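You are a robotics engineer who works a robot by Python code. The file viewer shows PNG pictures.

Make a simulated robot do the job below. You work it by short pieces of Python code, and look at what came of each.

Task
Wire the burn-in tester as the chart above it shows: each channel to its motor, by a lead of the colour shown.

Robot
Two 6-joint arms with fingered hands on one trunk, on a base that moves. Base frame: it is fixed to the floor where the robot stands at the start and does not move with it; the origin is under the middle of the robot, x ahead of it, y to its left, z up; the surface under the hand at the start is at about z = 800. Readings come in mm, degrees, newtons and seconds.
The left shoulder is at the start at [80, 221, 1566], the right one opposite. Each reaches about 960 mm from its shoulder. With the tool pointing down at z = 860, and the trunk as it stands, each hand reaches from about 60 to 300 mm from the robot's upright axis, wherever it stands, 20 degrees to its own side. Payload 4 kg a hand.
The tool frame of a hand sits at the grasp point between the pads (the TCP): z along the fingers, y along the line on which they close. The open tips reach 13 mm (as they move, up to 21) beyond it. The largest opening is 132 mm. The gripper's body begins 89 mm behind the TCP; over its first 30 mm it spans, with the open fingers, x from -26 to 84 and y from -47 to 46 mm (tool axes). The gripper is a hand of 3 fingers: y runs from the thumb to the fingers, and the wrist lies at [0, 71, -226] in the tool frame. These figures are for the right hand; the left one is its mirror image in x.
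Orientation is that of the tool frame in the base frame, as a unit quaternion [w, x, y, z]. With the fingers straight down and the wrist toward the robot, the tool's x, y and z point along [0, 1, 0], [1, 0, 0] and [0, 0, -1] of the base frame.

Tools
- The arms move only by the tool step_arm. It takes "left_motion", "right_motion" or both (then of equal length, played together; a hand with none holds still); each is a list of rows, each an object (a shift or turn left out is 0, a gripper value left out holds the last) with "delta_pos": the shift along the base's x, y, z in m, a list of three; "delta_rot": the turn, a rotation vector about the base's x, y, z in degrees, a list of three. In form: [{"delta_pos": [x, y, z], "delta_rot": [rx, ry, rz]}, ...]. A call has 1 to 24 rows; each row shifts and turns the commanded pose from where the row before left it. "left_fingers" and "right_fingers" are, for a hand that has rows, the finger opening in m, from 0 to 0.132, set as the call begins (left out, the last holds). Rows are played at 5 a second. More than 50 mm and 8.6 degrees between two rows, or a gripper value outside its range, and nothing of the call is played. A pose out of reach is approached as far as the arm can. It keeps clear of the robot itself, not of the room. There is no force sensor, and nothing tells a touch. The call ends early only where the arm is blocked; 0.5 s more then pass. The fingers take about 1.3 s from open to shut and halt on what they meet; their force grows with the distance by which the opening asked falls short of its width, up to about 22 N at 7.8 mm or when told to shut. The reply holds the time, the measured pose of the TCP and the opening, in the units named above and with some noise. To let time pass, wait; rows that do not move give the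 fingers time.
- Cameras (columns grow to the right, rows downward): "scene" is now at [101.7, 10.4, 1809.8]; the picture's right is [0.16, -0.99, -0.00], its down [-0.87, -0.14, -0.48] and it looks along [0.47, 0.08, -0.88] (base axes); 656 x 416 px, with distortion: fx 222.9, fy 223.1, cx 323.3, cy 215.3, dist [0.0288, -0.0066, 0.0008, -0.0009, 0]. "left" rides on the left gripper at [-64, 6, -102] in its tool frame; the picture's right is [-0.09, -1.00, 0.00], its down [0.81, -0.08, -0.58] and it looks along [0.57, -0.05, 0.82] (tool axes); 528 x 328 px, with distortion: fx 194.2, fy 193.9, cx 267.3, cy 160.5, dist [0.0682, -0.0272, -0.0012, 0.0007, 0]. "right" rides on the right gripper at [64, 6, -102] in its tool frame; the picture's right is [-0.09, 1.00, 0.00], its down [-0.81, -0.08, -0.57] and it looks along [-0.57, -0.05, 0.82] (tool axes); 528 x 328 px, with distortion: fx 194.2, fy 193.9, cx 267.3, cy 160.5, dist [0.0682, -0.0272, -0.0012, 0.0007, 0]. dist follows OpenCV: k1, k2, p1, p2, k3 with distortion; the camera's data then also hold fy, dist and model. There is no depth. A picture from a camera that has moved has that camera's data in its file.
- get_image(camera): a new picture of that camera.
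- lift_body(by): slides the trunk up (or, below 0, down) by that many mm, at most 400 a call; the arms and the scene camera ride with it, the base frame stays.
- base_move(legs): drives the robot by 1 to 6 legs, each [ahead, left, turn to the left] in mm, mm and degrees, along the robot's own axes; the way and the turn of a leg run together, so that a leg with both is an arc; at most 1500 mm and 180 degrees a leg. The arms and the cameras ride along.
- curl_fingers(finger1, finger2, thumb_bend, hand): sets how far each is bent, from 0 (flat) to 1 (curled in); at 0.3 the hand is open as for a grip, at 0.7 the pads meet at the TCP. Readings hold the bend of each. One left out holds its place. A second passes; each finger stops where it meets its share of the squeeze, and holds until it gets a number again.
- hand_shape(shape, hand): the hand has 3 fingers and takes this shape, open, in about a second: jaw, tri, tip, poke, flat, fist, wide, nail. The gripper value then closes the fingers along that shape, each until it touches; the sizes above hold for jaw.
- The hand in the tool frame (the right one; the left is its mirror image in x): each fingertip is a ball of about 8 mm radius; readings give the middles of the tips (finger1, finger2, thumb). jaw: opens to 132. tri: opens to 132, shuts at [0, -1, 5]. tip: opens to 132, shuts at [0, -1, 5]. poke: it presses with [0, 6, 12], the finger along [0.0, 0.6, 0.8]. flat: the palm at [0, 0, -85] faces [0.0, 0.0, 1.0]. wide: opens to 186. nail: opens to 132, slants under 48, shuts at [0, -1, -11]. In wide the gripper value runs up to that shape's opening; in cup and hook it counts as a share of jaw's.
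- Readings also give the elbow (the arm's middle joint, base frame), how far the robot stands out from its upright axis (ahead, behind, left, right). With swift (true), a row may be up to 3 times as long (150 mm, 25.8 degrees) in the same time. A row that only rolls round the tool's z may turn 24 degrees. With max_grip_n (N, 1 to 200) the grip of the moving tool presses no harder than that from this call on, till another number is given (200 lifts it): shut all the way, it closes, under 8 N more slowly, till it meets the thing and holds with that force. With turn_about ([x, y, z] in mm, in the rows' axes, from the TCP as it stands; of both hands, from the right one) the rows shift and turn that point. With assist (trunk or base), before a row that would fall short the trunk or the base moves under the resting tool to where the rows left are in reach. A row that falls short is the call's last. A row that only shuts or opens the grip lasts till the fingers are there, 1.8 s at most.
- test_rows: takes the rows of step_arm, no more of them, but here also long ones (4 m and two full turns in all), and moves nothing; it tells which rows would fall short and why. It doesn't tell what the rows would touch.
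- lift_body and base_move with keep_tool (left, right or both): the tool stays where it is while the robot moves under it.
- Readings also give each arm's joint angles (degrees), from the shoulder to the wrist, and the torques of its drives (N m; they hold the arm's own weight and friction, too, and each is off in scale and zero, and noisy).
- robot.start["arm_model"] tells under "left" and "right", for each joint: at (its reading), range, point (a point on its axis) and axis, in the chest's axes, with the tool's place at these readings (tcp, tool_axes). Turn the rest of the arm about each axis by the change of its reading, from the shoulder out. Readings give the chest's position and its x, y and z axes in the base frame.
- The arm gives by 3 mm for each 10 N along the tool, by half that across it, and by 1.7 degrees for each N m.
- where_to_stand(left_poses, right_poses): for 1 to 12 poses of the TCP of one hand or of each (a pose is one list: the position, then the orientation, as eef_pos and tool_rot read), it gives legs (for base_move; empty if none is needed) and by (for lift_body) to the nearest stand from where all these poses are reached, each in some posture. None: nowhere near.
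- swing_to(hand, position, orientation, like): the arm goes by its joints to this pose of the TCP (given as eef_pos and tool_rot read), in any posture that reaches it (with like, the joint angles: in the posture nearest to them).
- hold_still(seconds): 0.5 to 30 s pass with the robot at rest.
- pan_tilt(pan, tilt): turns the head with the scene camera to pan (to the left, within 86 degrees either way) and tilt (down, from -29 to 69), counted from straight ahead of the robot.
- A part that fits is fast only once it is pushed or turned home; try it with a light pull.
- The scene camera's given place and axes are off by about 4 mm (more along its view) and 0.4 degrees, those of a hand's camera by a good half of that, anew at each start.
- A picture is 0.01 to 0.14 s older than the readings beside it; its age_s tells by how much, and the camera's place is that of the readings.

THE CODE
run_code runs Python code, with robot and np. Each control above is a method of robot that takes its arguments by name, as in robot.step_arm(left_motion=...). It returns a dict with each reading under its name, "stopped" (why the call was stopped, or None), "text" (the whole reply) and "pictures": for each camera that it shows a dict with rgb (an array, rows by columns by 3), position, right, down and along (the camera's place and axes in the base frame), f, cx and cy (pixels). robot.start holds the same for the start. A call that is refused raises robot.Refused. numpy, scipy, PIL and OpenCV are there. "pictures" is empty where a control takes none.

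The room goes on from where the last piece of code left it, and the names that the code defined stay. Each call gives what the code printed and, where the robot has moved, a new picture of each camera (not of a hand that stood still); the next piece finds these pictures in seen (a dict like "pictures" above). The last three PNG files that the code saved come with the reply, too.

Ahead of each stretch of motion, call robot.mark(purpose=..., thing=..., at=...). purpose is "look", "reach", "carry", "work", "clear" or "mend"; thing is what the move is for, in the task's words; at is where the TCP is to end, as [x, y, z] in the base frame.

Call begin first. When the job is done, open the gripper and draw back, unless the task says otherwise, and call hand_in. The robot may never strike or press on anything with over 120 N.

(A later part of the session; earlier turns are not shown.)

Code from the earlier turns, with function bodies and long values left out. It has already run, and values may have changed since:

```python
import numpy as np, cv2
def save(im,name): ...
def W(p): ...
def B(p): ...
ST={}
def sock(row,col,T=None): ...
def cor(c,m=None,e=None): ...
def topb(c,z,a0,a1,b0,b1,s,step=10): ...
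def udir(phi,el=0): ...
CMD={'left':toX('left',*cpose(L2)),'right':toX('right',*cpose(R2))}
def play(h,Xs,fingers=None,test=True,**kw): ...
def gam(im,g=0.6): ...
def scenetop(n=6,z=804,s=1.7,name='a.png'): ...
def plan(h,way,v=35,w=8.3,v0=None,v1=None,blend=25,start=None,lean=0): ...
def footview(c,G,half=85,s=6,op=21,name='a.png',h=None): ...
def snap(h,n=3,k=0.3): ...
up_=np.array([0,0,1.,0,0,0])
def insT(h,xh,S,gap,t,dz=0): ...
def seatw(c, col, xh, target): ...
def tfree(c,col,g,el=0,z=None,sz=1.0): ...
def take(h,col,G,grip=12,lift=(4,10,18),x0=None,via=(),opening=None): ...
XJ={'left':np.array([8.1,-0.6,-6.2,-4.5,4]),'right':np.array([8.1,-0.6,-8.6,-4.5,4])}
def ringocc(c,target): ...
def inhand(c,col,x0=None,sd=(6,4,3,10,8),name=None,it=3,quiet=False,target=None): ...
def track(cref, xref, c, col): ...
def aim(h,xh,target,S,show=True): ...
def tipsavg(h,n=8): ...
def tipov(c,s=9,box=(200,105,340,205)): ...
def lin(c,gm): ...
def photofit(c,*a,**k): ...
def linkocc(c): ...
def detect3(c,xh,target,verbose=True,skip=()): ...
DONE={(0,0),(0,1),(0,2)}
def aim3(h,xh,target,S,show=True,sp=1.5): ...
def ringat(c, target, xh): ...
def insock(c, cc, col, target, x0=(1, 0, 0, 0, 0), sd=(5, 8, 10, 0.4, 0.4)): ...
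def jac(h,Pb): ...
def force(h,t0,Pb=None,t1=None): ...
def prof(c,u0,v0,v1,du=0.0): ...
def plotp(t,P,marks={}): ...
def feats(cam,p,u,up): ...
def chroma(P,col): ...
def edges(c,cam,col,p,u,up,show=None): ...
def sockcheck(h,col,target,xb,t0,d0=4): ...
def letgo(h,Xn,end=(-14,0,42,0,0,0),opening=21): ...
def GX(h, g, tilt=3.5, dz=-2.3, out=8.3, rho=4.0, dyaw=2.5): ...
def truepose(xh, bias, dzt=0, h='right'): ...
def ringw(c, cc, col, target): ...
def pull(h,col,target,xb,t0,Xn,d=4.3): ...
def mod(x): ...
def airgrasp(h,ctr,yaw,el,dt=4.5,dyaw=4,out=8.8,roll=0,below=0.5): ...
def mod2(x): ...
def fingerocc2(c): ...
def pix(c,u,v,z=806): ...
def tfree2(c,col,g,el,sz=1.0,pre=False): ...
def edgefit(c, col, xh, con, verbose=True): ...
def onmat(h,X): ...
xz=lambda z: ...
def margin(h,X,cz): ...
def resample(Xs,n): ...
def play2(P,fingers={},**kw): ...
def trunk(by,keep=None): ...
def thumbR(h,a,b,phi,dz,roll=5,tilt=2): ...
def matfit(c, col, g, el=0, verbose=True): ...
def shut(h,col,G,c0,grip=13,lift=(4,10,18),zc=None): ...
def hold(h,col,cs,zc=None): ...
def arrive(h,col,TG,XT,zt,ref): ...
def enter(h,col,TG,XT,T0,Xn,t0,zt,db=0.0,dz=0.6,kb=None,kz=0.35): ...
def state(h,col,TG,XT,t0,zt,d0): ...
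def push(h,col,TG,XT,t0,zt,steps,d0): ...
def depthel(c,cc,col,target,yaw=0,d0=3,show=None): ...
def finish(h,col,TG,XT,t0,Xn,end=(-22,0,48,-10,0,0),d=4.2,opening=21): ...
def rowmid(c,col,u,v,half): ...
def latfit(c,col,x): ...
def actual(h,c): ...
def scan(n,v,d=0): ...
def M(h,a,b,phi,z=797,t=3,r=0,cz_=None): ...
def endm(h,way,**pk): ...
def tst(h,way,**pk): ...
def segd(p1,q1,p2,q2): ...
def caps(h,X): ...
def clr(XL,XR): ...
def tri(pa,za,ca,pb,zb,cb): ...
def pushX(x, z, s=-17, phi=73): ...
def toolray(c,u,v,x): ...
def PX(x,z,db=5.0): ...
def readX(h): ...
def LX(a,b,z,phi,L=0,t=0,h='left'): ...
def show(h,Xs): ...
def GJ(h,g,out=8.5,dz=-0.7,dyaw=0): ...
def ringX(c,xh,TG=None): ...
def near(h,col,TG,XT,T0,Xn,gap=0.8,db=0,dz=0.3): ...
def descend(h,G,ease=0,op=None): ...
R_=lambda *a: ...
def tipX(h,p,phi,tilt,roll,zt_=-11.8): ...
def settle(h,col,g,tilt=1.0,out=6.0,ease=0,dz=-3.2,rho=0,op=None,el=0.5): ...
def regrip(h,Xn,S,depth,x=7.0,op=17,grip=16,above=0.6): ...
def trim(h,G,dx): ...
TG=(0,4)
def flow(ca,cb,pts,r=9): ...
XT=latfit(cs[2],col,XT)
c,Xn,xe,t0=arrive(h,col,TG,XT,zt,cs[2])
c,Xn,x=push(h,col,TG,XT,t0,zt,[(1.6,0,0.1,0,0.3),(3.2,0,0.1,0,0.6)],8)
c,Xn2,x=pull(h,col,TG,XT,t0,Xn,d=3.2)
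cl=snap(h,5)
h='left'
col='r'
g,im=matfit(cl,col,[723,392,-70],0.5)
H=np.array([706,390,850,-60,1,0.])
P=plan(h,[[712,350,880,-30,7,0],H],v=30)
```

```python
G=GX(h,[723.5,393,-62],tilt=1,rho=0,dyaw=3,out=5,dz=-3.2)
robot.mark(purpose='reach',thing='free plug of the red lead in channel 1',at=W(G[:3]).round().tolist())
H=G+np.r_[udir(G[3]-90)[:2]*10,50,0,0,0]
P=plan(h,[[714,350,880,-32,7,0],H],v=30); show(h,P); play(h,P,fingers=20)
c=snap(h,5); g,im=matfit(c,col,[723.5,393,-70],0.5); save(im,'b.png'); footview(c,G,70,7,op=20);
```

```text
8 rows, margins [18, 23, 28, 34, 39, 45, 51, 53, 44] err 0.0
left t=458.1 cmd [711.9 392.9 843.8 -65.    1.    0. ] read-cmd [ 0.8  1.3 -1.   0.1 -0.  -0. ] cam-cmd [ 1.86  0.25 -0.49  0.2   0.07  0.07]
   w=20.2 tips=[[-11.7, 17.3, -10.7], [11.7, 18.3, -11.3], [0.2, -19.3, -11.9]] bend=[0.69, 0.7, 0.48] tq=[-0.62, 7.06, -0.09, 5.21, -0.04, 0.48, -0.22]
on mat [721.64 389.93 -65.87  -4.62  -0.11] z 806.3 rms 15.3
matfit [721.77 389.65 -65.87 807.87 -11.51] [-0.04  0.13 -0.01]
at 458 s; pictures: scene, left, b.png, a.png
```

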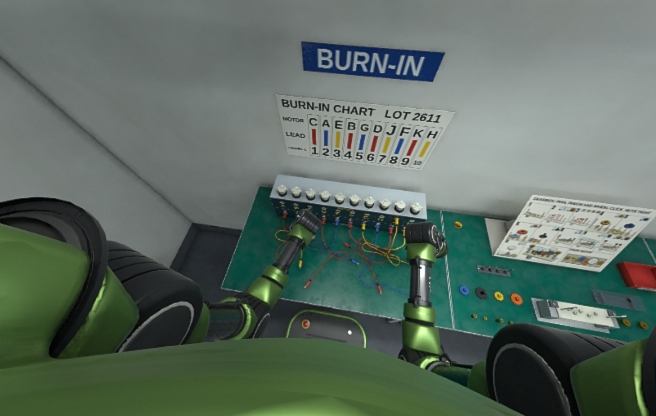

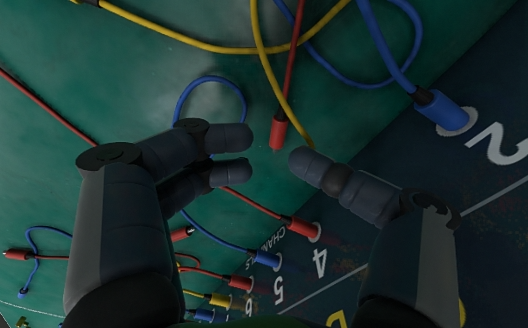

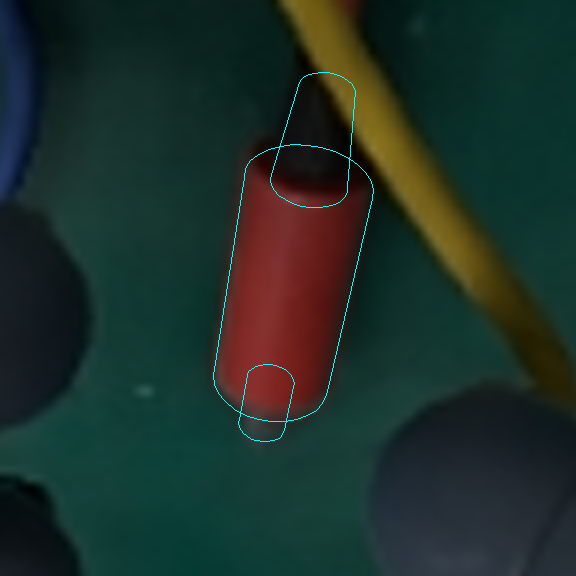

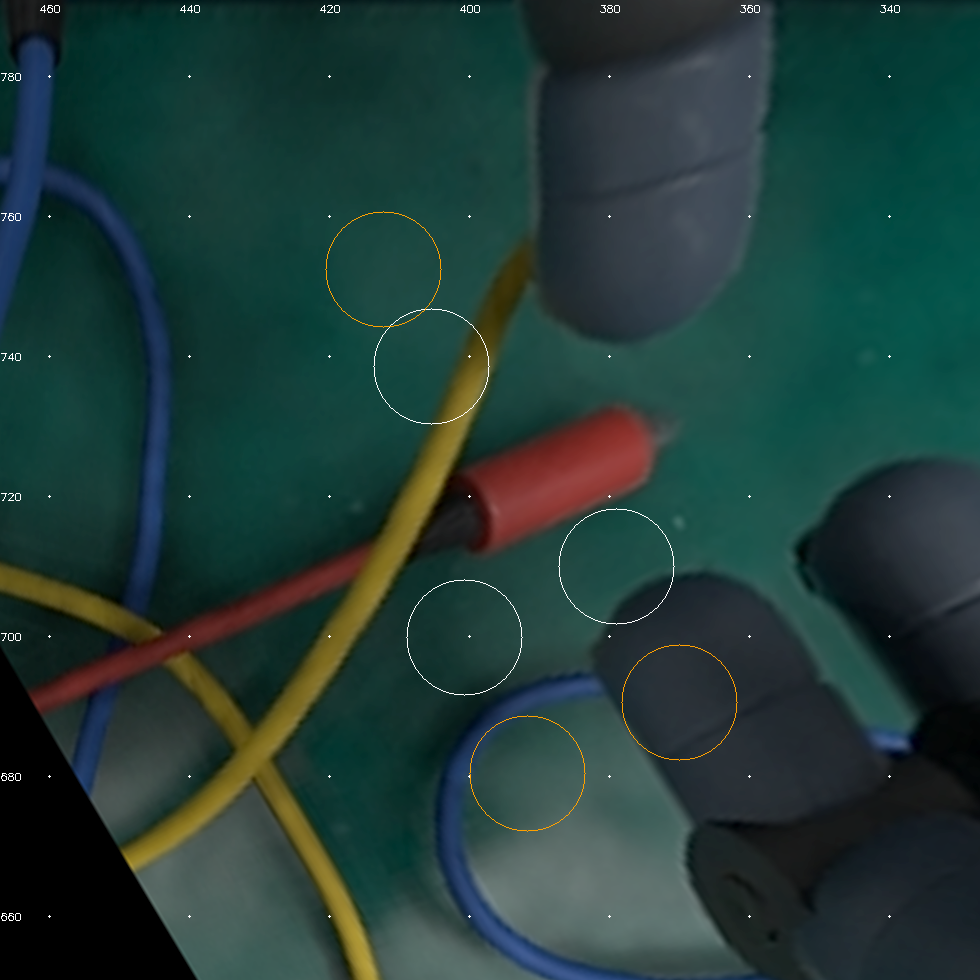

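```python
cR1=c
cs_=scenetop(n=10)
im=gam(topb(cor(cs_),803,540,760,80,420,4,step=20),0.75); save(im,'b.png')
```

```text
at 458 s; pictures: a.png, b.png
```

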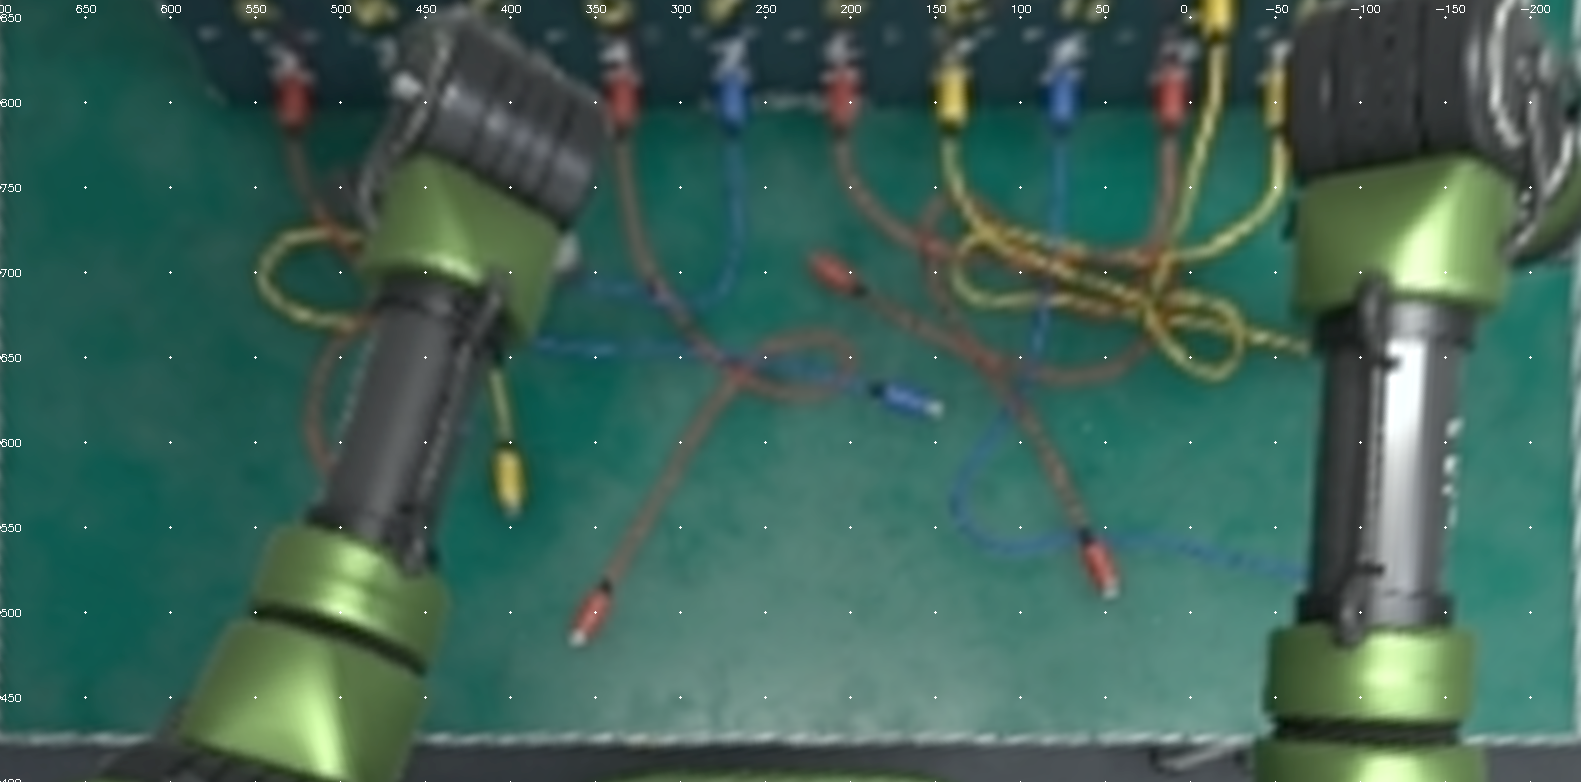

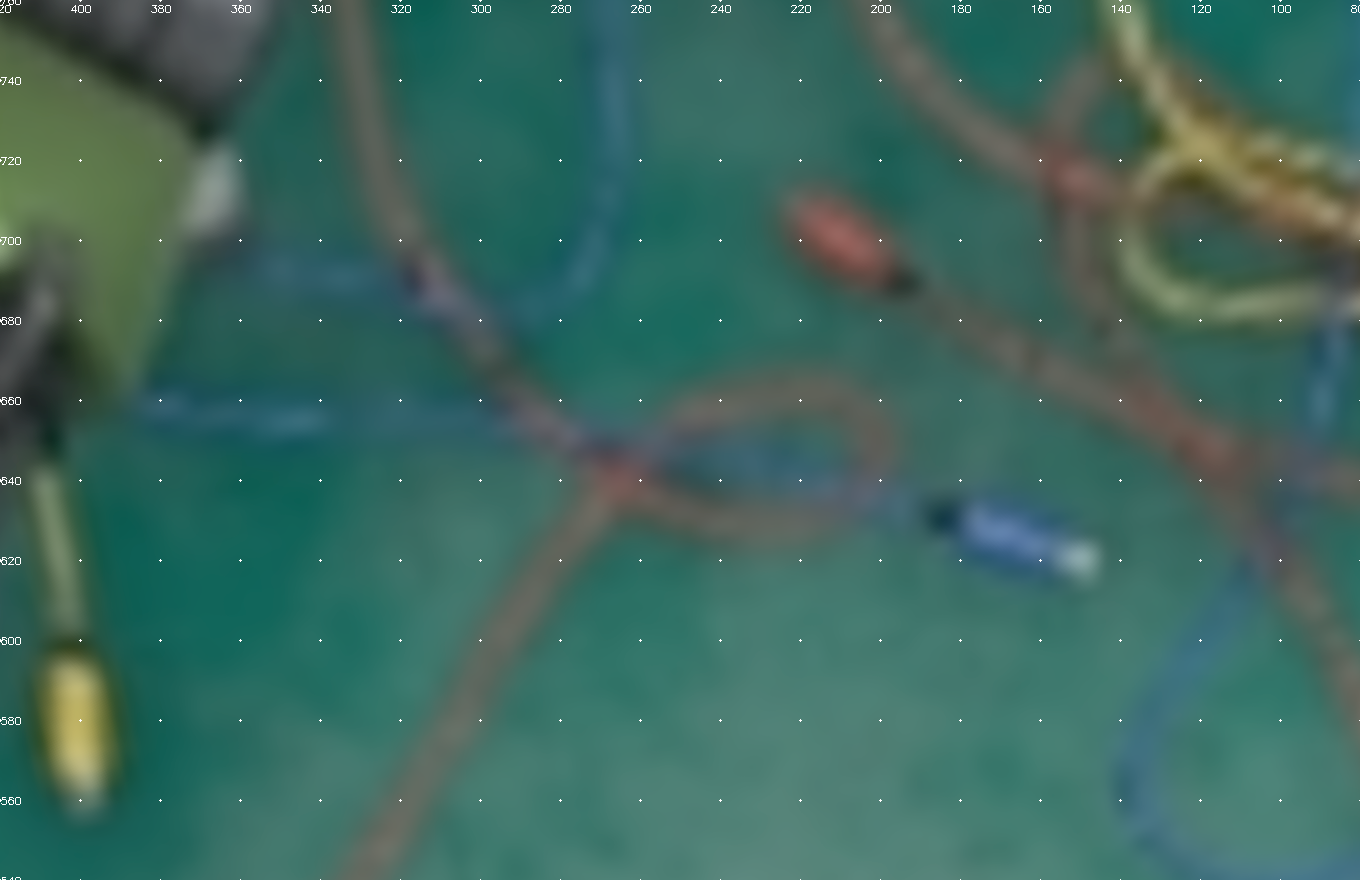

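```python
h='right'; col='b'; TG=(1,6); S=B(sock(*TG)); print(S)
G=GX(h,[621,171,-108],tilt=1,rho=0,dyaw=3,out=5.5,dz=-3.2); print(G)
for z in (797,820,850,880): print(z,M(h,G[0],G[1],G[3],z=z,t=1),M(h,G[0],G[1],G[3],z=z,t=1,cz_=1545),M(h,G[0],G[1],G[3],z=z,t=1,cz_=1570))
F=insT(h,np.array([6,-1.5,-8.2,5,0.]),S,5,2,0.4); print(F)
print(clr(CMD['left'],G),clr(CMD['left'],G+up_*50),clr(CMD['left'],F))
print(XJ, ST['chest position'])
```

```text
[793.76 149.83 934.55]
[ 622.96  175.98  793.61 -105.      1.      0.  ]
797 9(e 61) 13(e 54) 19(e 45)
820 4(e 67) 8(e 62) 14(e 54)
850 -- 3(e 70) 8(e 63)
880 -- -- 2(e 71)
[762.71 151.77 925.83  -4.89   2.     0.  ]
87 74 95
{'left': array([ 8.1, -1.2, -8. , -5.5,  3.5]), 'right': array([ 8.1, -0.6, -8.6, -4.5,  4. ])} [286.6, 156.3, 1523.4]
at 458 s; pictures: none, as the robot has not moved
```

```python
poses=[('right',623,176,797,-105),('right',623,176,825,-105),('right',695,205,797,61),('right',520,60,797,-157),('right',648,-92,797,-97),('right',510,-95,797,-85),
('right',772,152,926,-5),('right',772,338,926,-5),('right',772,-34,926,-5),('right',772,90,926,-5),('right',772,214,926,-5),
('left',721,397,797,-65),('left',580,404,797,177),('left',550,462,797,179),('left',502,349,797,142),('left',772,520,926,5),('left',772,458,926,5),('left',772,396,926,5),('left',772,272,926,5),('left',772,334,926,5)]
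for p in poses: print(p,[M(p[0],p[1],p[2],p[4],z=p[3],t=1.5,cz_=z) for z in (1524,1545,1565,1580)])
```

```text
('right', 623, 176, 797, -105) ['9(e 61)', '13(e 54)', '18(e 46)', '22(e 39)']
('right', 623, 176, 825, -105) ['4(e 68)', '7(e 63)', '11(e 57)', '15(e 52)']
('right', 695, 205, 797, 61) ['57(e 67)', '59(e 61)', '52(e 54)', '46(e 48)']
('right', 520, 60, 797, -157) ['19(e 89)', '22(e 84)', '25(e 79)', '27(e 75)']
('right', 648, -92, 797, -97) ['5(e 56)', '10(e 49)', '15(e 40)', '21(e 30)']
('right', 510, -95, 797, -85) ['4(e 83)', '8(e 78)', '11(e 73)', '14(e 68)']
('right', 772, 152, 926, -5) ['9(e 67)', '12(e 63)', '15(e 58)', '18(e 54)']
('right', 772, 338, 926, -5) ['15(e 17)', '--', '--', '--']
('right', 772, -34, 926, -5) ['20(e 77)', '22(e 73)', '25(e 69)', '27(e 66)']
('right', 772, 90, 926, -5) ['12(e 73)', '15(e 68)', '18(e 64)', '20(e 60)']
('right', 772, 214, 926, -5) ['8(e 59)', '11(e 54)', '15(e 48)', '18(e 43)']
('left', 721, 397, 797, -65) ['49(e 72)', '53(e 66)', '56(e 60)', '53(e 55)']
('left', 580, 404, 797, 177) ['32(e 84)', '35(e 79)', '38(e 74)', '40(e 70)']
('left', 550, 462, 797, 179) ['26(e 87)', '29(e 82)', '32(e 77)', '34(e 73)']
('left', 502, 349, 797, 142) ['21(e 88)', '24(e 83)', '27(e 78)', '29(e 74)']
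('left', 772, 520, 926, 5) ['20(e 77)', '22(e 73)', '25(e 69)', '27(e 66)']
('left', 772, 458, 926, 5) ['15(e 76)', '18(e 72)', '21(e 68)', '23(e 64)']
('left', 772, 396, 926, 5) ['12(e 73)', '15(e 68)', '18(e 64)', '20(e 60)']
('left', 772, 272, 926, 5) ['8(e 59)', '11(e 54)', '15(e 48)', '18(e 43)']
('left', 772, 334, 926, 5) ['9(e 67)', '12(e 63)', '15(e 58)', '18(e 54)']
at 458 s; pictures: none, as the robot has not moved
```

```python
H=G+up_*22
way=[R_(640,70,900,-60,14,2),R_(625,160,850,-98,7,1),H]
P=plan(h,way,v=38,v1=8); ok=show(h,P); print(ok,min(clr(CMD['left'],x) for x in P))
if ok:
    robot.mark(purpose='reach',thing='free plug of the blue lead in channel 5',at=W(G[:3]).round().tolist())
    play(h,P,fingers=21)
    c=snap(h,5); g,im=matfit(c,col,[621,171,-108],-3); save(im,'b.png'); footview(c,GX(h,g,tilt=1,rho=0,dyaw=3,out=5.5,dz=-3.2),70,7,op=21);
```

```text
14 rows, margins [23, 16, 10, 5, 1, 0, 0, 0, 0, 0, 0, 0, 2, 4, 5] err 37.0
False 83
at 458 s; pictures: none, as the robot has not moved
```

```python
for L1,L2,z1,z2 in [(22,12,890,848),(26,14,885,845),(24,16,880,850)]:
    way=[R_(655,50,z1,-50,L1,2),R_(632,150,z2,-92,L2,1),H]
    P=plan(h,way,v=38,v1=8); print(L1,L2,show(h,P),np.round(way[0]),np.round(way[1]))
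```

```text
14 rows, margins [23, 18, 14, 11, 10, 9, 6, 3, 1, 0, 1, 3, 4, 4, 5] err 0.0
22 12 False [655.  50. 890. -50.  15.  18.] [632. 150. 848. -92.  -4.  11.]
14 rows, margins [23, 19, 16, 14, 13, 12, 11, 7, 4, 3, 4, 5, 5, 5, 5] err 0.0
26 14 True [655.  50. 885. -50.  17.  21.] [632. 150. 845. -92.  -4.  13.]
14 rows, margins [23, 19, 15, 13, 12, 11, 10, 7, 4, 3, 4, 5, 5, 5, 5] err 0.0
24 16 True [655.  50. 880. -50.  16.  20.] [632. 150. 850. -92.  -5.  15.]
at 458 s; pictures: none, as the robot has not moved
```

```python
way=[R_(652,50,885,-50,26,2),R_(632,150,845,-92,15,1),H]
P=plan(h,way,v=38,v1=8); ok=show(h,P); print(ok,min(clr(CMD['left'],x) for x in P))
assert ok
robot.mark(purpose='reach',thing='free plug of the blue lead in channel 5',at=W(G[:3]).round().tolist())
play(h,P,fingers=21)
c=snap(h,5); g,im=matfit(c,col,[621,171,-108],-3); save(im,'b.png'); footview(c,GX(h,g,tilt=1,rho=0,dyaw=3,out=5.5,dz=-3.2),70,7,op=21);
```

```text
14 rows, margins [23, 19, 16, 14, 13, 12, 11, 7, 5, 4, 4, 5, 5, 5, 5] err 0.0
True 83
right t=461.4 cmd [ 623.   176.   815.6 -105.     1.     0. ] read-cmd [ 1.  -0.3  0.9 -0.3  0.  -0.3] cam-cmd [ 0.56 -0.95  1.63 -0.3  -0.09 -0.11]
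   w=21.4 tips=[[12.6, 18.5, -10.7], [-12.1, 19.1, -11.0], [-0.4, -19.9, -12.2]] bend=[0.69, 0.69, 0.48] tq=[-0.63, 11.49, -0.99, 5.46, 0.36, -0.44, 0.04]
on mat [ 621.08  171.24 -107.19    2.04   -0.25] z 805.6 rms 5.3
matfit [ 620.95  170.81 -107.19  805.72    1.02] [ 0.17 -0.57  0.05]
at 461 s; pictures: scene, right, b.png, a.png
```

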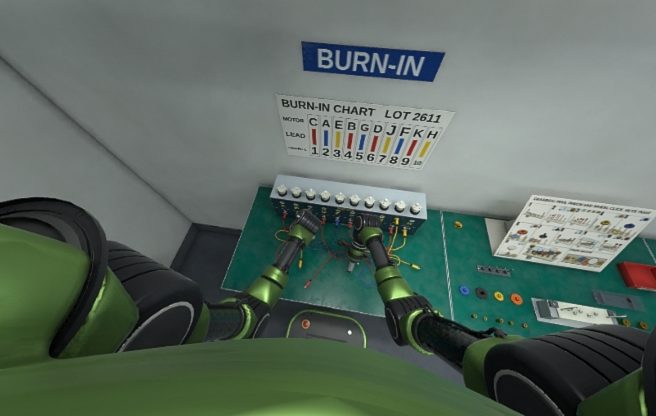

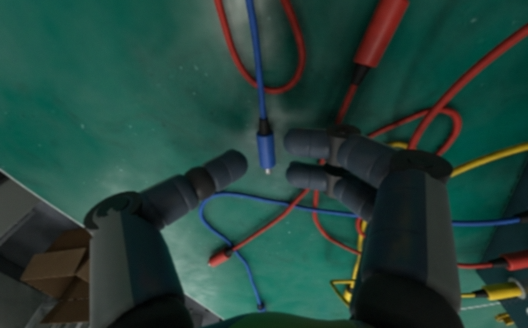

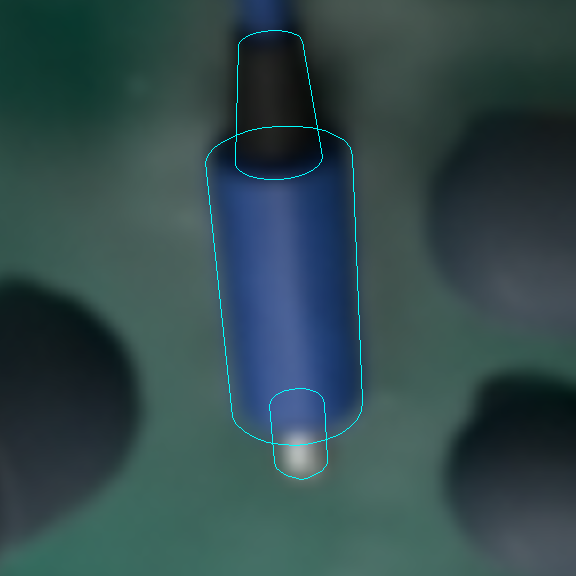

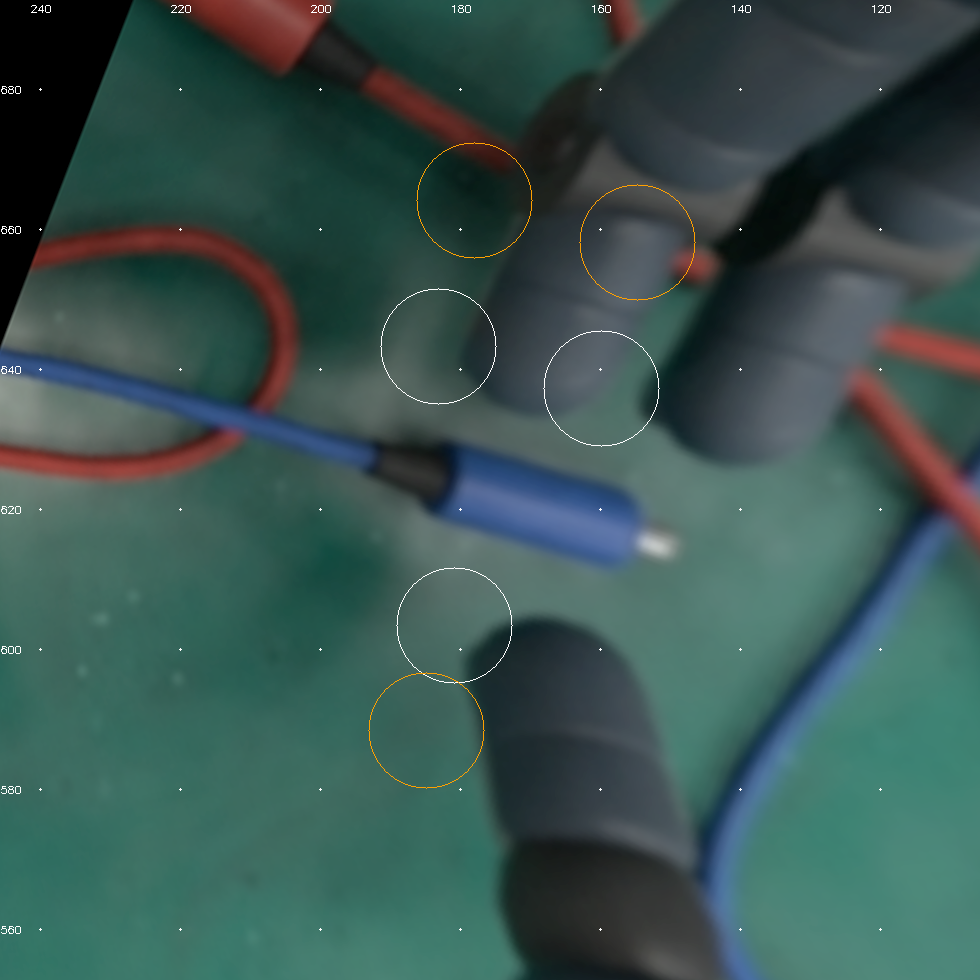

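```python
G,c0=settle(h,col,g,tilt=1,out=5.3,ease=-2 if False else 0,el=0.5)
```

```text
right t=462.3 cmd [ 622.8  175.6  801.6 -104.2    1.     0. ] read-cmd [-0.1 -0.5  1.1 -0.3 -0.1 -0.3] cam-cmd [ 0.2  -0.15 -0.46 -0.18 -0.11 -0.37]
   w=21.4 tips=[[12.6, 18.5, -10.7], [-12.1, 19.1, -11.0], [-0.4, -19.9, -12.2]] bend=[0.69, 0.69, 0.48] tq=[-0.68, 11.74, -0.83, 5.21, 0.28, -0.24, 0.02]
on mat [ 621.88  171.39 -107.33    2.25   -0.27] z 805.6 rms 4.8
matfit [ 621.77  171.03 -107.33  805.72    0.98] [ 0.19 -0.64  0.05]
right t=463.3 cmd [ 623.6  175.8  793.6 -104.3    1.     0. ] read-cmd [-0.5  0.1  3.3 -0.   0.1  0.1] cam-cmd [-0.81 -1.1   3.81  0.06  0.17  0.08]
   w=22.2 tips=[[12.6, 18.5, -10.7], [-12.1, 19.1, -11.0], [-0.7, -19.0, -13.5]] bend=[0.69, 0.69, 0.48] tq=[-0.31, 10.74, -1.0, 4.42, -0.02, 0.67, -0.05]
inhand [ 6.09  0.01 -6.95 -3.05 -1.95] rms 5.6
edgefit [ 5.57  0.01 -8.27 -3.05 -0.87] tip z -8.6 [ 0.22 -0.74  0.06  0.01]
at [ 622.8   174.75  797.82 -104.27    1.17    0.08]
at 463 s; pictures: scene, right, b.png
```

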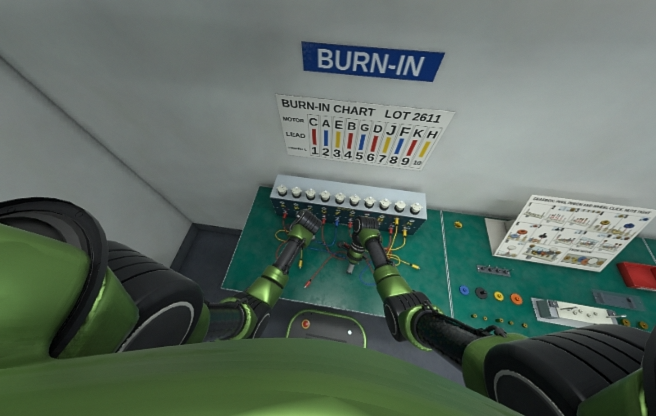

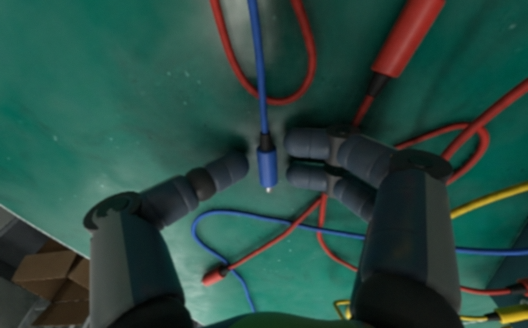

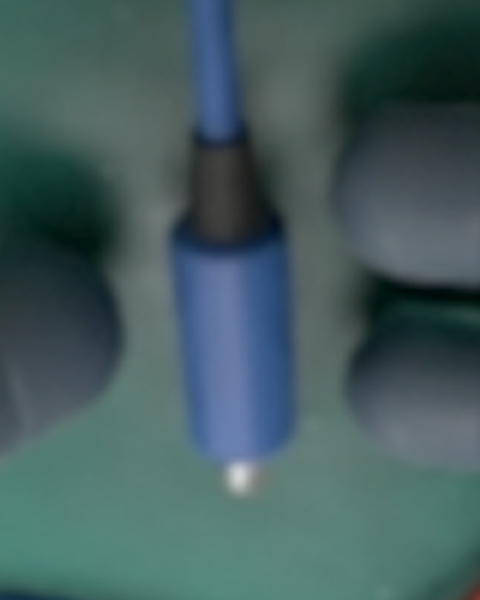

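```python
XT,zt,cs=shut(h,col,G,c0); XT=latfit(cs[2],col,XT); print(XT,zt)
```

```text
right t=464.4 cmd [ 623.6  175.8  793.6 -104.3    1.     0. ] read-cmd [ 1.   0.9  3.6 -0.   0.   0.2] cam-cmd [-0.74  0.22  2.55  0.03  0.02  0.12]
   w=8.2 tips=[[11.8, 9.5, -10.7], [-12.0, 11.3, -11.1], [-0.4, -12.9, -13.0]] bend=[0.74, 0.73, 0.54] tq=[-0.57, 9.92, -0.84, 4.11, -0.16, 0.28, 0.14]
right t=465.8 cmd [ 623.6  175.8  811.6 -104.3    1.     0. ] read-cmd [ 1.2 -1.4  0.1 -0.   0.2  0.3] cam-cmd [ 0.02 -0.29 -0.63 -0.1   0.16  0.34]
   w=7.6 tips=[[11.8, 9.5, -10.7], [-12.2, 9.6, -10.7], [0.1, -12.2, -14.2]] bend=[0.74, 0.73, 0.55] tq=[-0.83, 10.91, -0.82, 6.02, 0.4, -0.44, 0.11]
height read 796.6
inhand [ 7.01  0.23 -7.93 -9.86 -0.96] rms 5.2
inhand [ 6.99 -1.47 -7.41 -4.88 -1.84] rms 5.7
edgefit [ 5.2   0.23 -9.63 -9.86 -5.74] tip z -11.7 [-1.5   4.81 -0.33 -0.06]
edgefit [ 5.77 -1.47 -9.42 -4.88 -0.07] tip z -9.4 [ 0.22 -0.72  0.06 -0.01]
latfit [ 5.77 -1.55 -9.42 -4.25 -0.07] widths 9.9 17.7
[ 5.77 -1.55 -9.42 -4.25 -0.07] -9.408720353596184
at 466 s; pictures: scene, right, b.png
```

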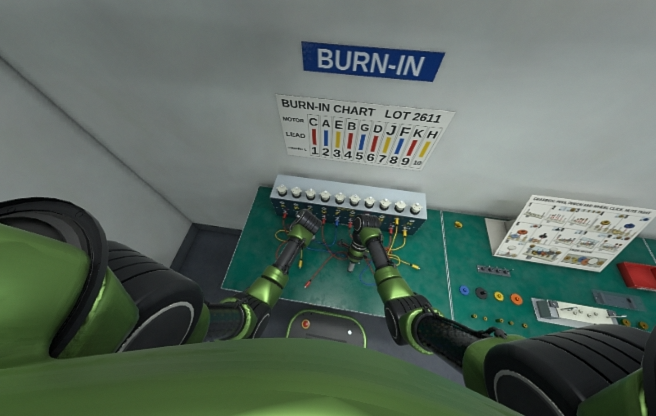

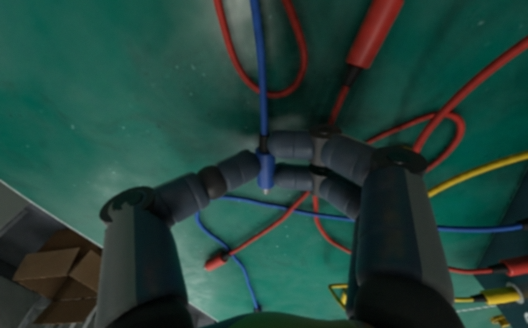

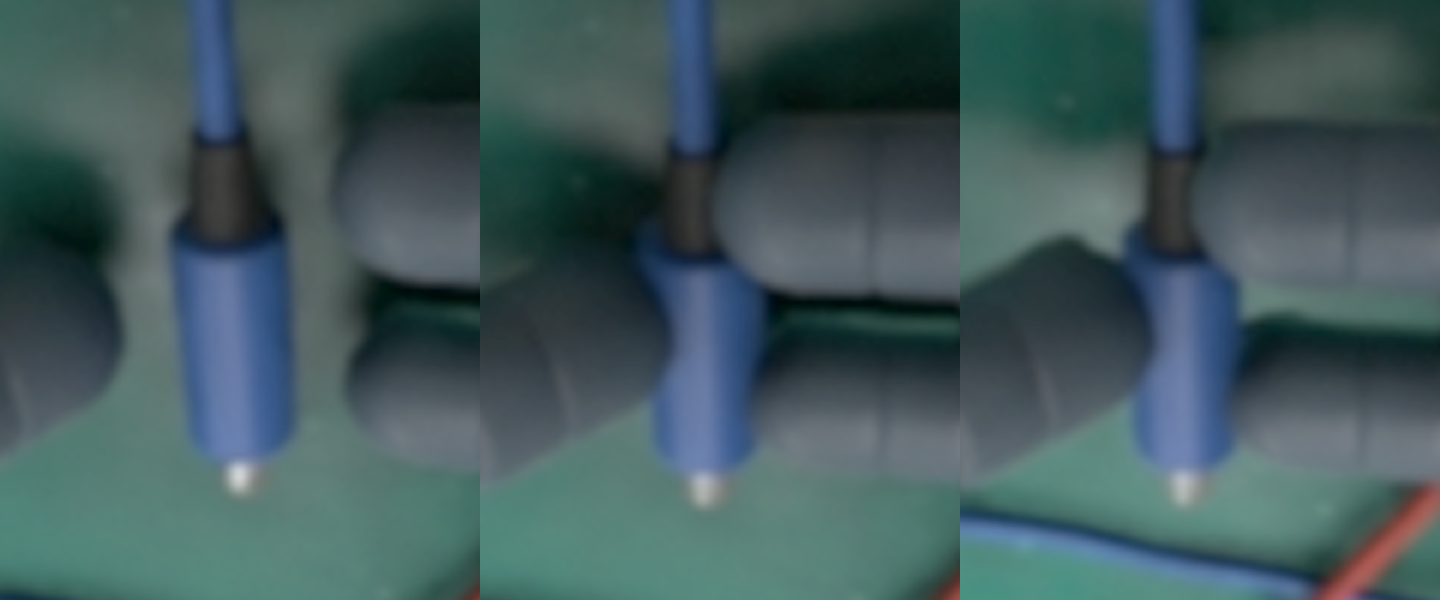

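```python
zt=-8.6; XT=edgefit(cs[2],col,XT,xz(zt)); XT=latfit(cs[2],col,XT)
T0=round(XT[4]+1.9,1); F=insT(h,XT,S,5,T0,0.5); print(XT,F)
for L1,L2 in [(14,14),(18,18)]:
    way=[R_(635,165,850,-88,L1,1),R_(680,152,910,-35,L2,2),F+[-30,0,1,-4,4,0],F]
    P=plan(h,way,v=30,v0=10,v1=5); print(show(h,P),min(clr(CMD['left'],x) for x in P))
```

```text
edgefit [ 6.37 -1.55 -8.72 -4.25 -1.07] tip z -9.1 [ 0.24 -0.77  0.06 -0.01]
latfit [ 6.37 -1.61 -8.72 -4.27 -1.07] widths 9.8 17.6
[ 6.37 -1.61 -8.72 -4.27 -1.07] [761.92 150.91 925.58   4.38   0.8    0.  ]
17 rows, margins [6, 5, 4, 3, 1, 0, 0, 0, 0, 0, 0, 2, 4, 6, 9, 11, 12, 13] err 18.7
False 82
17 rows, margins [6, 5, 6, 6, 5, 2, 1, 0, 1, 2, 3, 4, 5, 7, 9, 11, 12, 13] err 0.0
False 83
at 466 s; pictures: none, as the robot has not moved
```

```python
T0=1.0; F=insT(h,XT,S,5,T0,0.5)
way=[R_(636,165,845,-82,17,1),R_(680,152,893,-30,20,2),F+[-32,0,0,-4,6,0],F]
P=plan(h,way,v=30,v0=10,v1=5); ok=show(h,P); print(ok,min(clr(CMD['left'],x) for x in P))
assert ok
robot.mark(purpose='carry',thing='blue lead from channel 5 to motor G',at=W(F[:3]).round().tolist())
play(h,P)
c,Xn,xe,t0=arrive(h,col,TG,XT,zt,cs[2])
```

```text
17 rows, margins [6, 5, 5, 6, 5, 4, 3, 3, 5, 6, 8, 8, 8, 9, 11, 12, 12, 13] err 0.0
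True 78
right t=469.9 cmd [762.  150.9 925.5   4.4   1.    0. ] read-cmd [-0.1 -0.9  0.2  0.1  0.1  0.4] cam-cmd [ 0.34 -1.24  1.25  0.23  0.11  0.23]
   w=7.4 tips=[[11.8, 9.5, -10.7], [-12.2, 9.6, -10.7], [0.1, -12.2, -14.2]] bend=[0.74, 0.73, 0.55] tq=[-0.13, 14.93, -0.89, 6.21, -0.42, 0.0, -0.01]
rings [(1, 5), (1, 7)] actual-cmd [-0.08  0.52  0.65  0.21  0.1   0.29] tip [-5.08  0.56  1.19] [0.31 2.15]
edgefit [ 6.06 -1.61 -8.6  -4.27 -0.04] tip z -8.6 [ 0.03 -0.09  0.01 -0.  ]
at 470 s; pictures: scene, right, b.png, a.png
```

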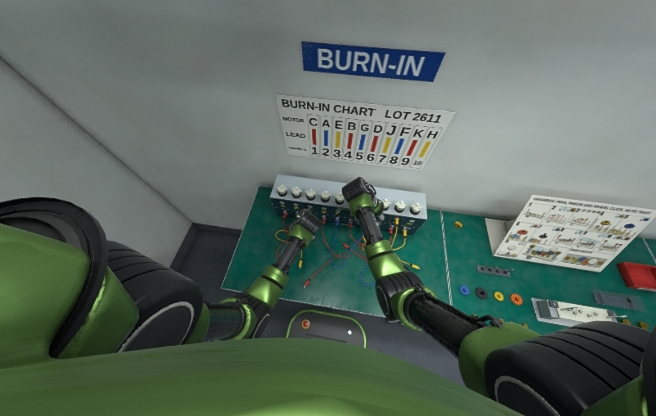

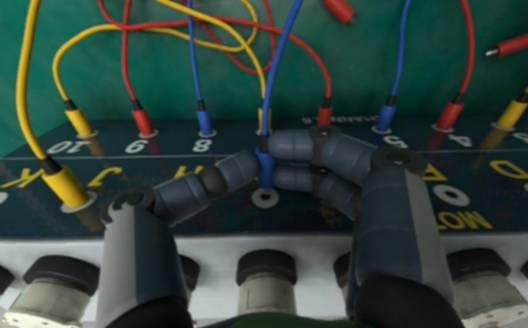

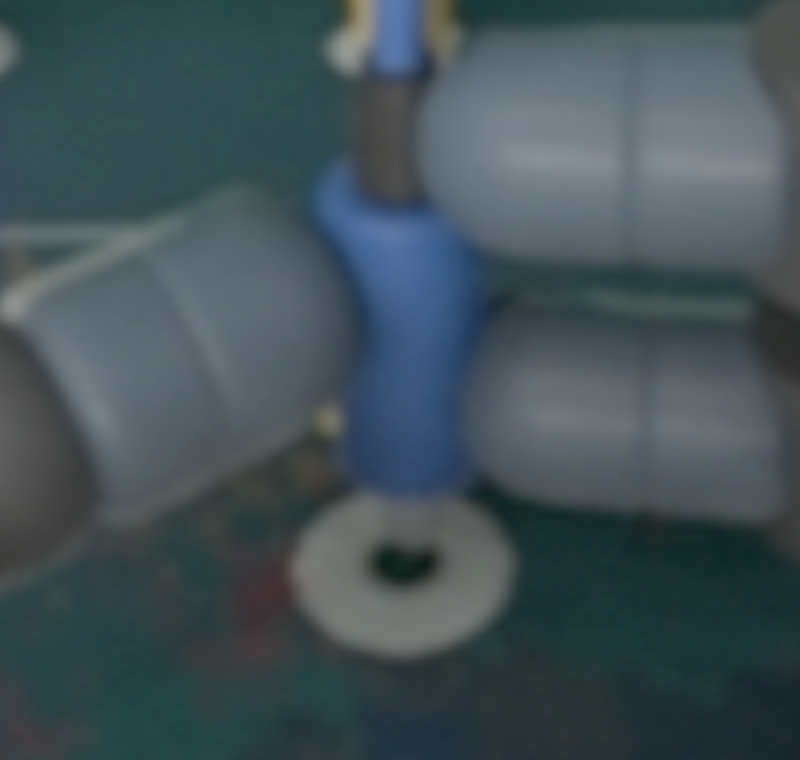

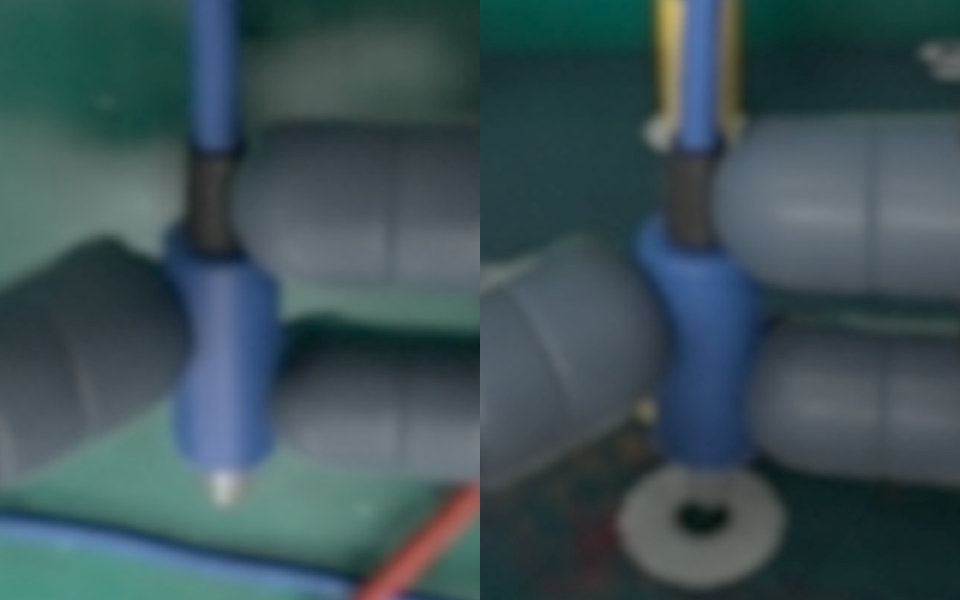

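```python
XT[0]=6.15; XT[2]=-8.6; XT[4]=-0.3; T0=1.4
c,Xn=near(h,col,TG,XT,T0,Xn,gap=1,db=-0.1,dz=0.5)
```

```text
right t=470.8 cmd [766.2 150.8 925.7   4.4   1.4   0. ] read-cmd [ 0.7 -0.3  0.3  0.3  0.2 -0. ] cam-cmd [ 0.91 -0.37 -0.39  0.1   0.18 -0.01]
   w=7.4 tips=[[11.8, 9.5, -10.7], [-12.2, 9.6, -10.7], [0.1, -12.2, -14.2]] bend=[0.74, 0.74, 0.55] tq=[-0.96, 15.92, -0.89, 6.41, -0.46, 0.15, 0.18]
rings [(1, 5), (1, 7)] actual-cmd [ 0.1   0.21 -0.06  0.13  0.17 -0.01] tip [-0.93  0.16  0.53] [0.24 1.87]
at 471 s; pictures: scene, right, b.png
```

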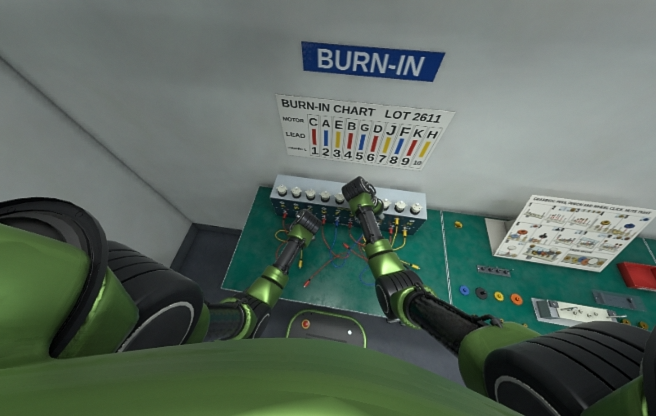

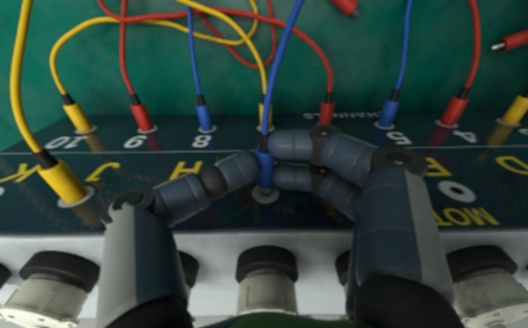

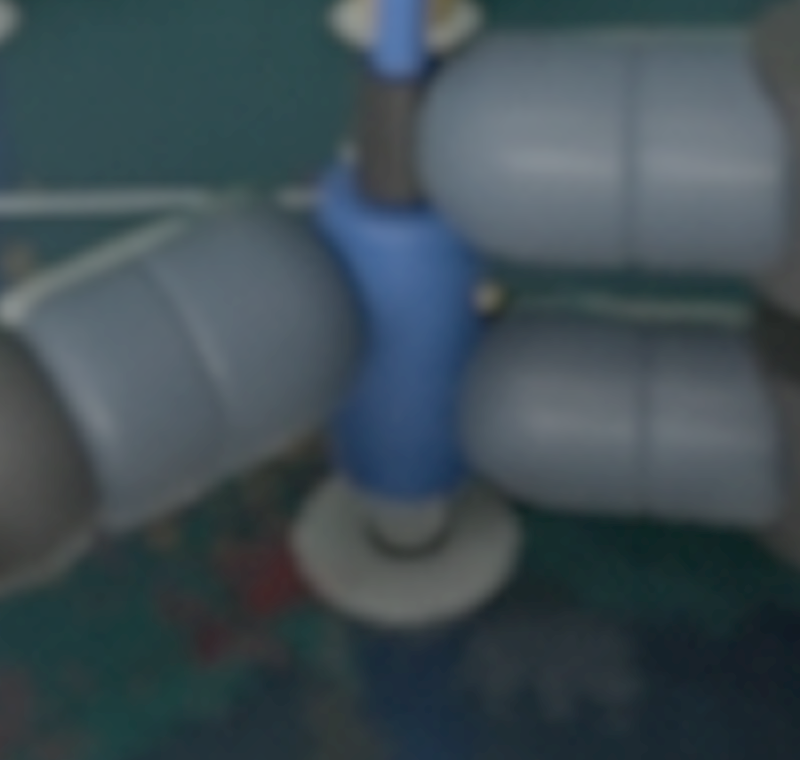

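```python
c,Xn,x=push(h,col,TG,XT,t0,zt,[(1.6,0,0),(3.3,0,0)],2)
```

```text
right t=471.7 cmd [769.5 150.8 925.7   4.4   1.4   0. ] read-cmd [ 0.3 -0.   0.7  0.3 -0.   0.1] cam-cmd [-0.93 -1.17 -0.53  0.19  0.06 -0.06]
   w=7.3 tips=[[11.8, 9.5, -10.7], [-12.2, 9.6, -10.7], [0.1, -12.2, -14.2]] bend=[0.74, 0.74, 0.55] tq=[0.18, 17.2, -0.9, 6.97, -0.79, 0.63, 0.33]
rings [(1, 5), (1, 7)] actual [768.7 150.9 925.6   4.6   1.5  -0. ] -cmd [-0.9  0.1 -0.1  0.2  0.1 -0. ]
force by hand [ 3.3 -0.2  0.6] resid [ 0.2  -0.21  0.18  0.01  0.03 -0.04]
edges: depth 1.8 el 2.9 resid [ 0.06 -0.19  0.  ] front only 1.2
tip [1.42 0.05 0.47] [0.3  1.77]
edgefit [ 5.77 -1.61 -8.65 -4.27 -0.46] tip z -8.8 [ 0.05 -0.16  0.01 -0.  ]
at 472 s; pictures: scene, b.png
```

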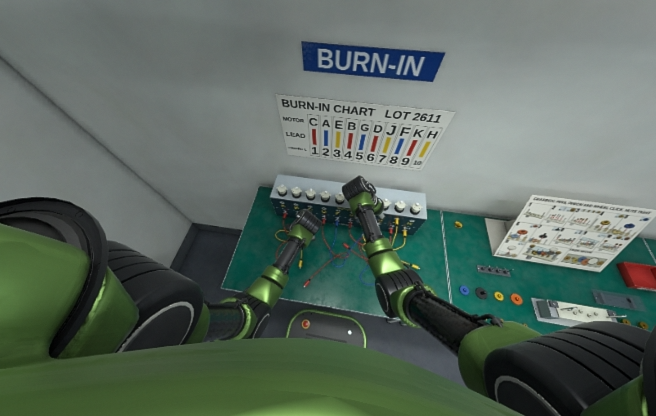

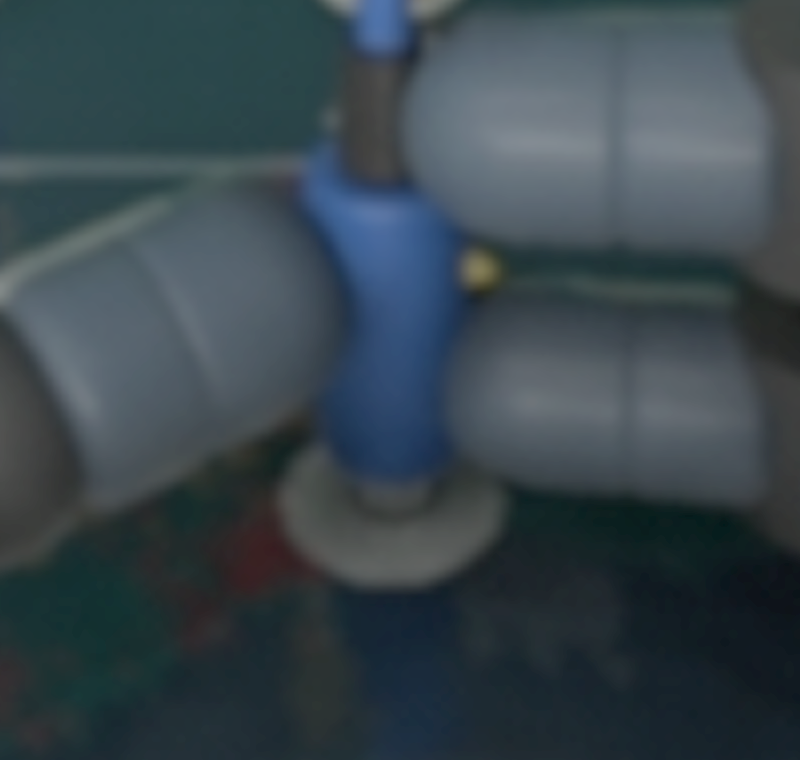

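```python
c,Xn,x=push(h,col,TG,XT,t0,zt,[(2,0,0),(4,0,0.1),(6,0,0.1)],6)
```

```text
right t=472.8 cmd [775.5 150.8 925.8   4.4   1.4   0. ] read-cmd [-1.5 -1.1  0.   0.3 -0.   0.1] cam-cmd [-1.29 -0.1  -0.53  0.19  0.05 -0.1 ]
   w=7.2 tips=[[11.8, 9.5, -10.7], [-12.2, 9.6, -10.7], [0.1, -12.2, -14.2]] bend=[0.74, 0.74, 0.55] tq=[0.5, 19.12, -0.86, 7.76, -1.08, 1.32, 0.69]
rings [(1, 5), (1, 7)] actual [773.4 150.9 925.3   4.5   1.5   0. ] -cmd [-2.2  0.  -0.5  0.1  0.1  0. ]
force by hand [ 6.9 -0.1  0.6] resid [ 0.32 -0.17  0.23  0.    0.07 -0.09]
edges: depth 5.6 el 3.0 resid [ 0.1  -0.3   0.01] front only 5.2
tip [ 6.11 -0.02  0.16] [0.19 1.75]
edgefit [ 5.33 -1.61 -8.7  -4.27 -1.1 ] tip z -9.1 [ 0.08 -0.25  0.02 -0.  ]
at 473 s; pictures: scene, right, b.png
```

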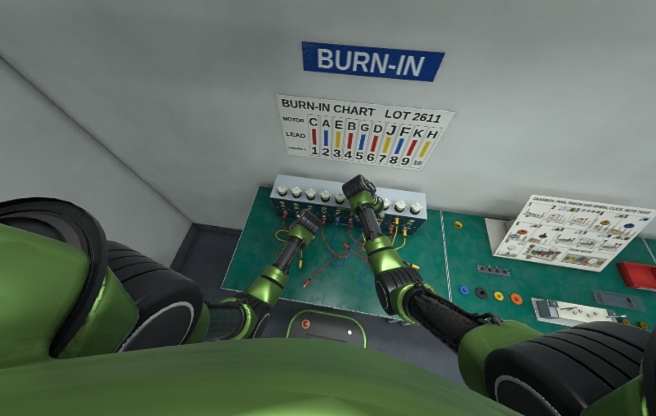

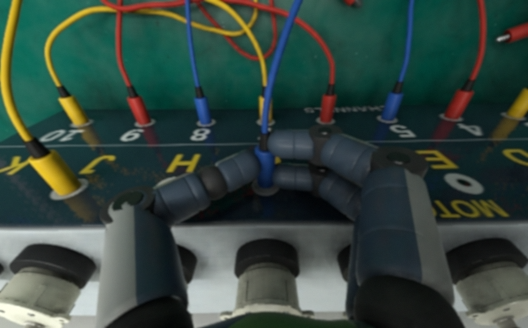

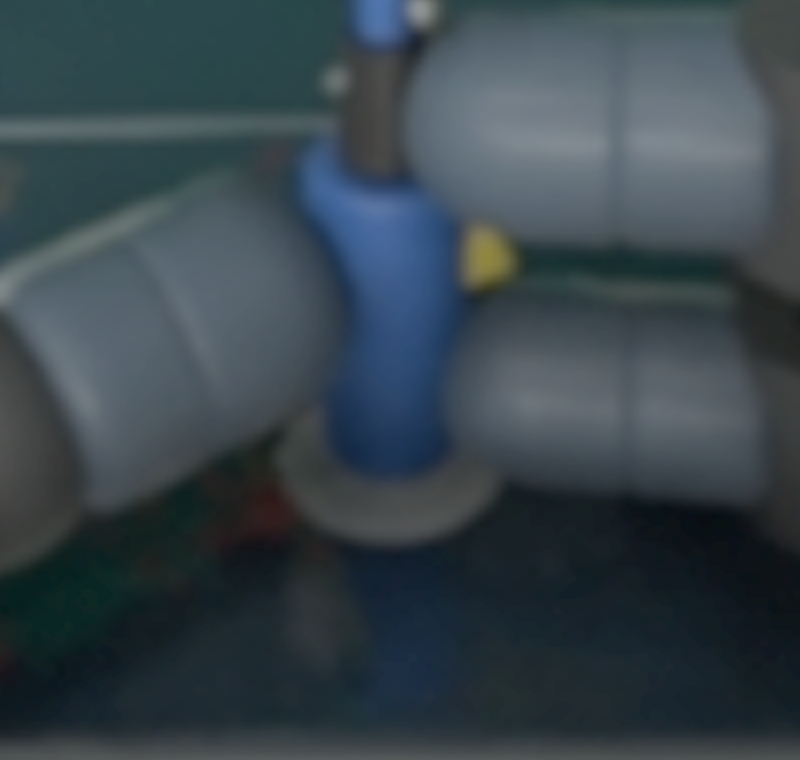

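```python
c,Xn,x=push(h,col,TG,XT,t0,zt,[(2,0,0.2),(4.2,0,0.3)],7.5); seatw(c,col,XT+[-1.2,0,0,0,0],TG)
```

```text
right t=473.6 cmd [779.7 150.8 926.1   4.4   1.4   0. ] read-cmd [-3.7 -0.9 -1.1  0.3  0.  -0.2] cam-cmd [-2.15 -0.67  0.49  0.2  -0.1  -0.06]
   w=7.2 tips=[[11.8, 9.5, -10.7], [-12.2, 9.6, -10.7], [0.1, -12.2, -14.2]] bend=[0.74, 0.74, 0.55] tq=[0.92, 20.21, -0.78, 7.89, -1.23, 1.79, 0.86]
rings [(1, 5), (1, 7)] actual [775.9 151.  925.3   4.5   1.3   0. ] -cmd [-3.9  0.2 -0.8  0.1 -0.1  0. ]
force by hand [ 9.3 -0.3 -0.4] resid [ 0.27 -0.48  0.32  0.    0.06 -0.08]
edges: depth 7.6 el 1.7 resid [ 0.1  -0.29  0.01] front only 7.4
tip [8.65 0.12 0.07] [0.26 1.58]
edgefit [ 5.17 -1.61 -8.66 -4.27 -0.6 ] tip z -8.9 [ 0.08 -0.26  0.02 -0.  ]
ring shows 4.81 mm
at 474 s; pictures: scene, b.png
```

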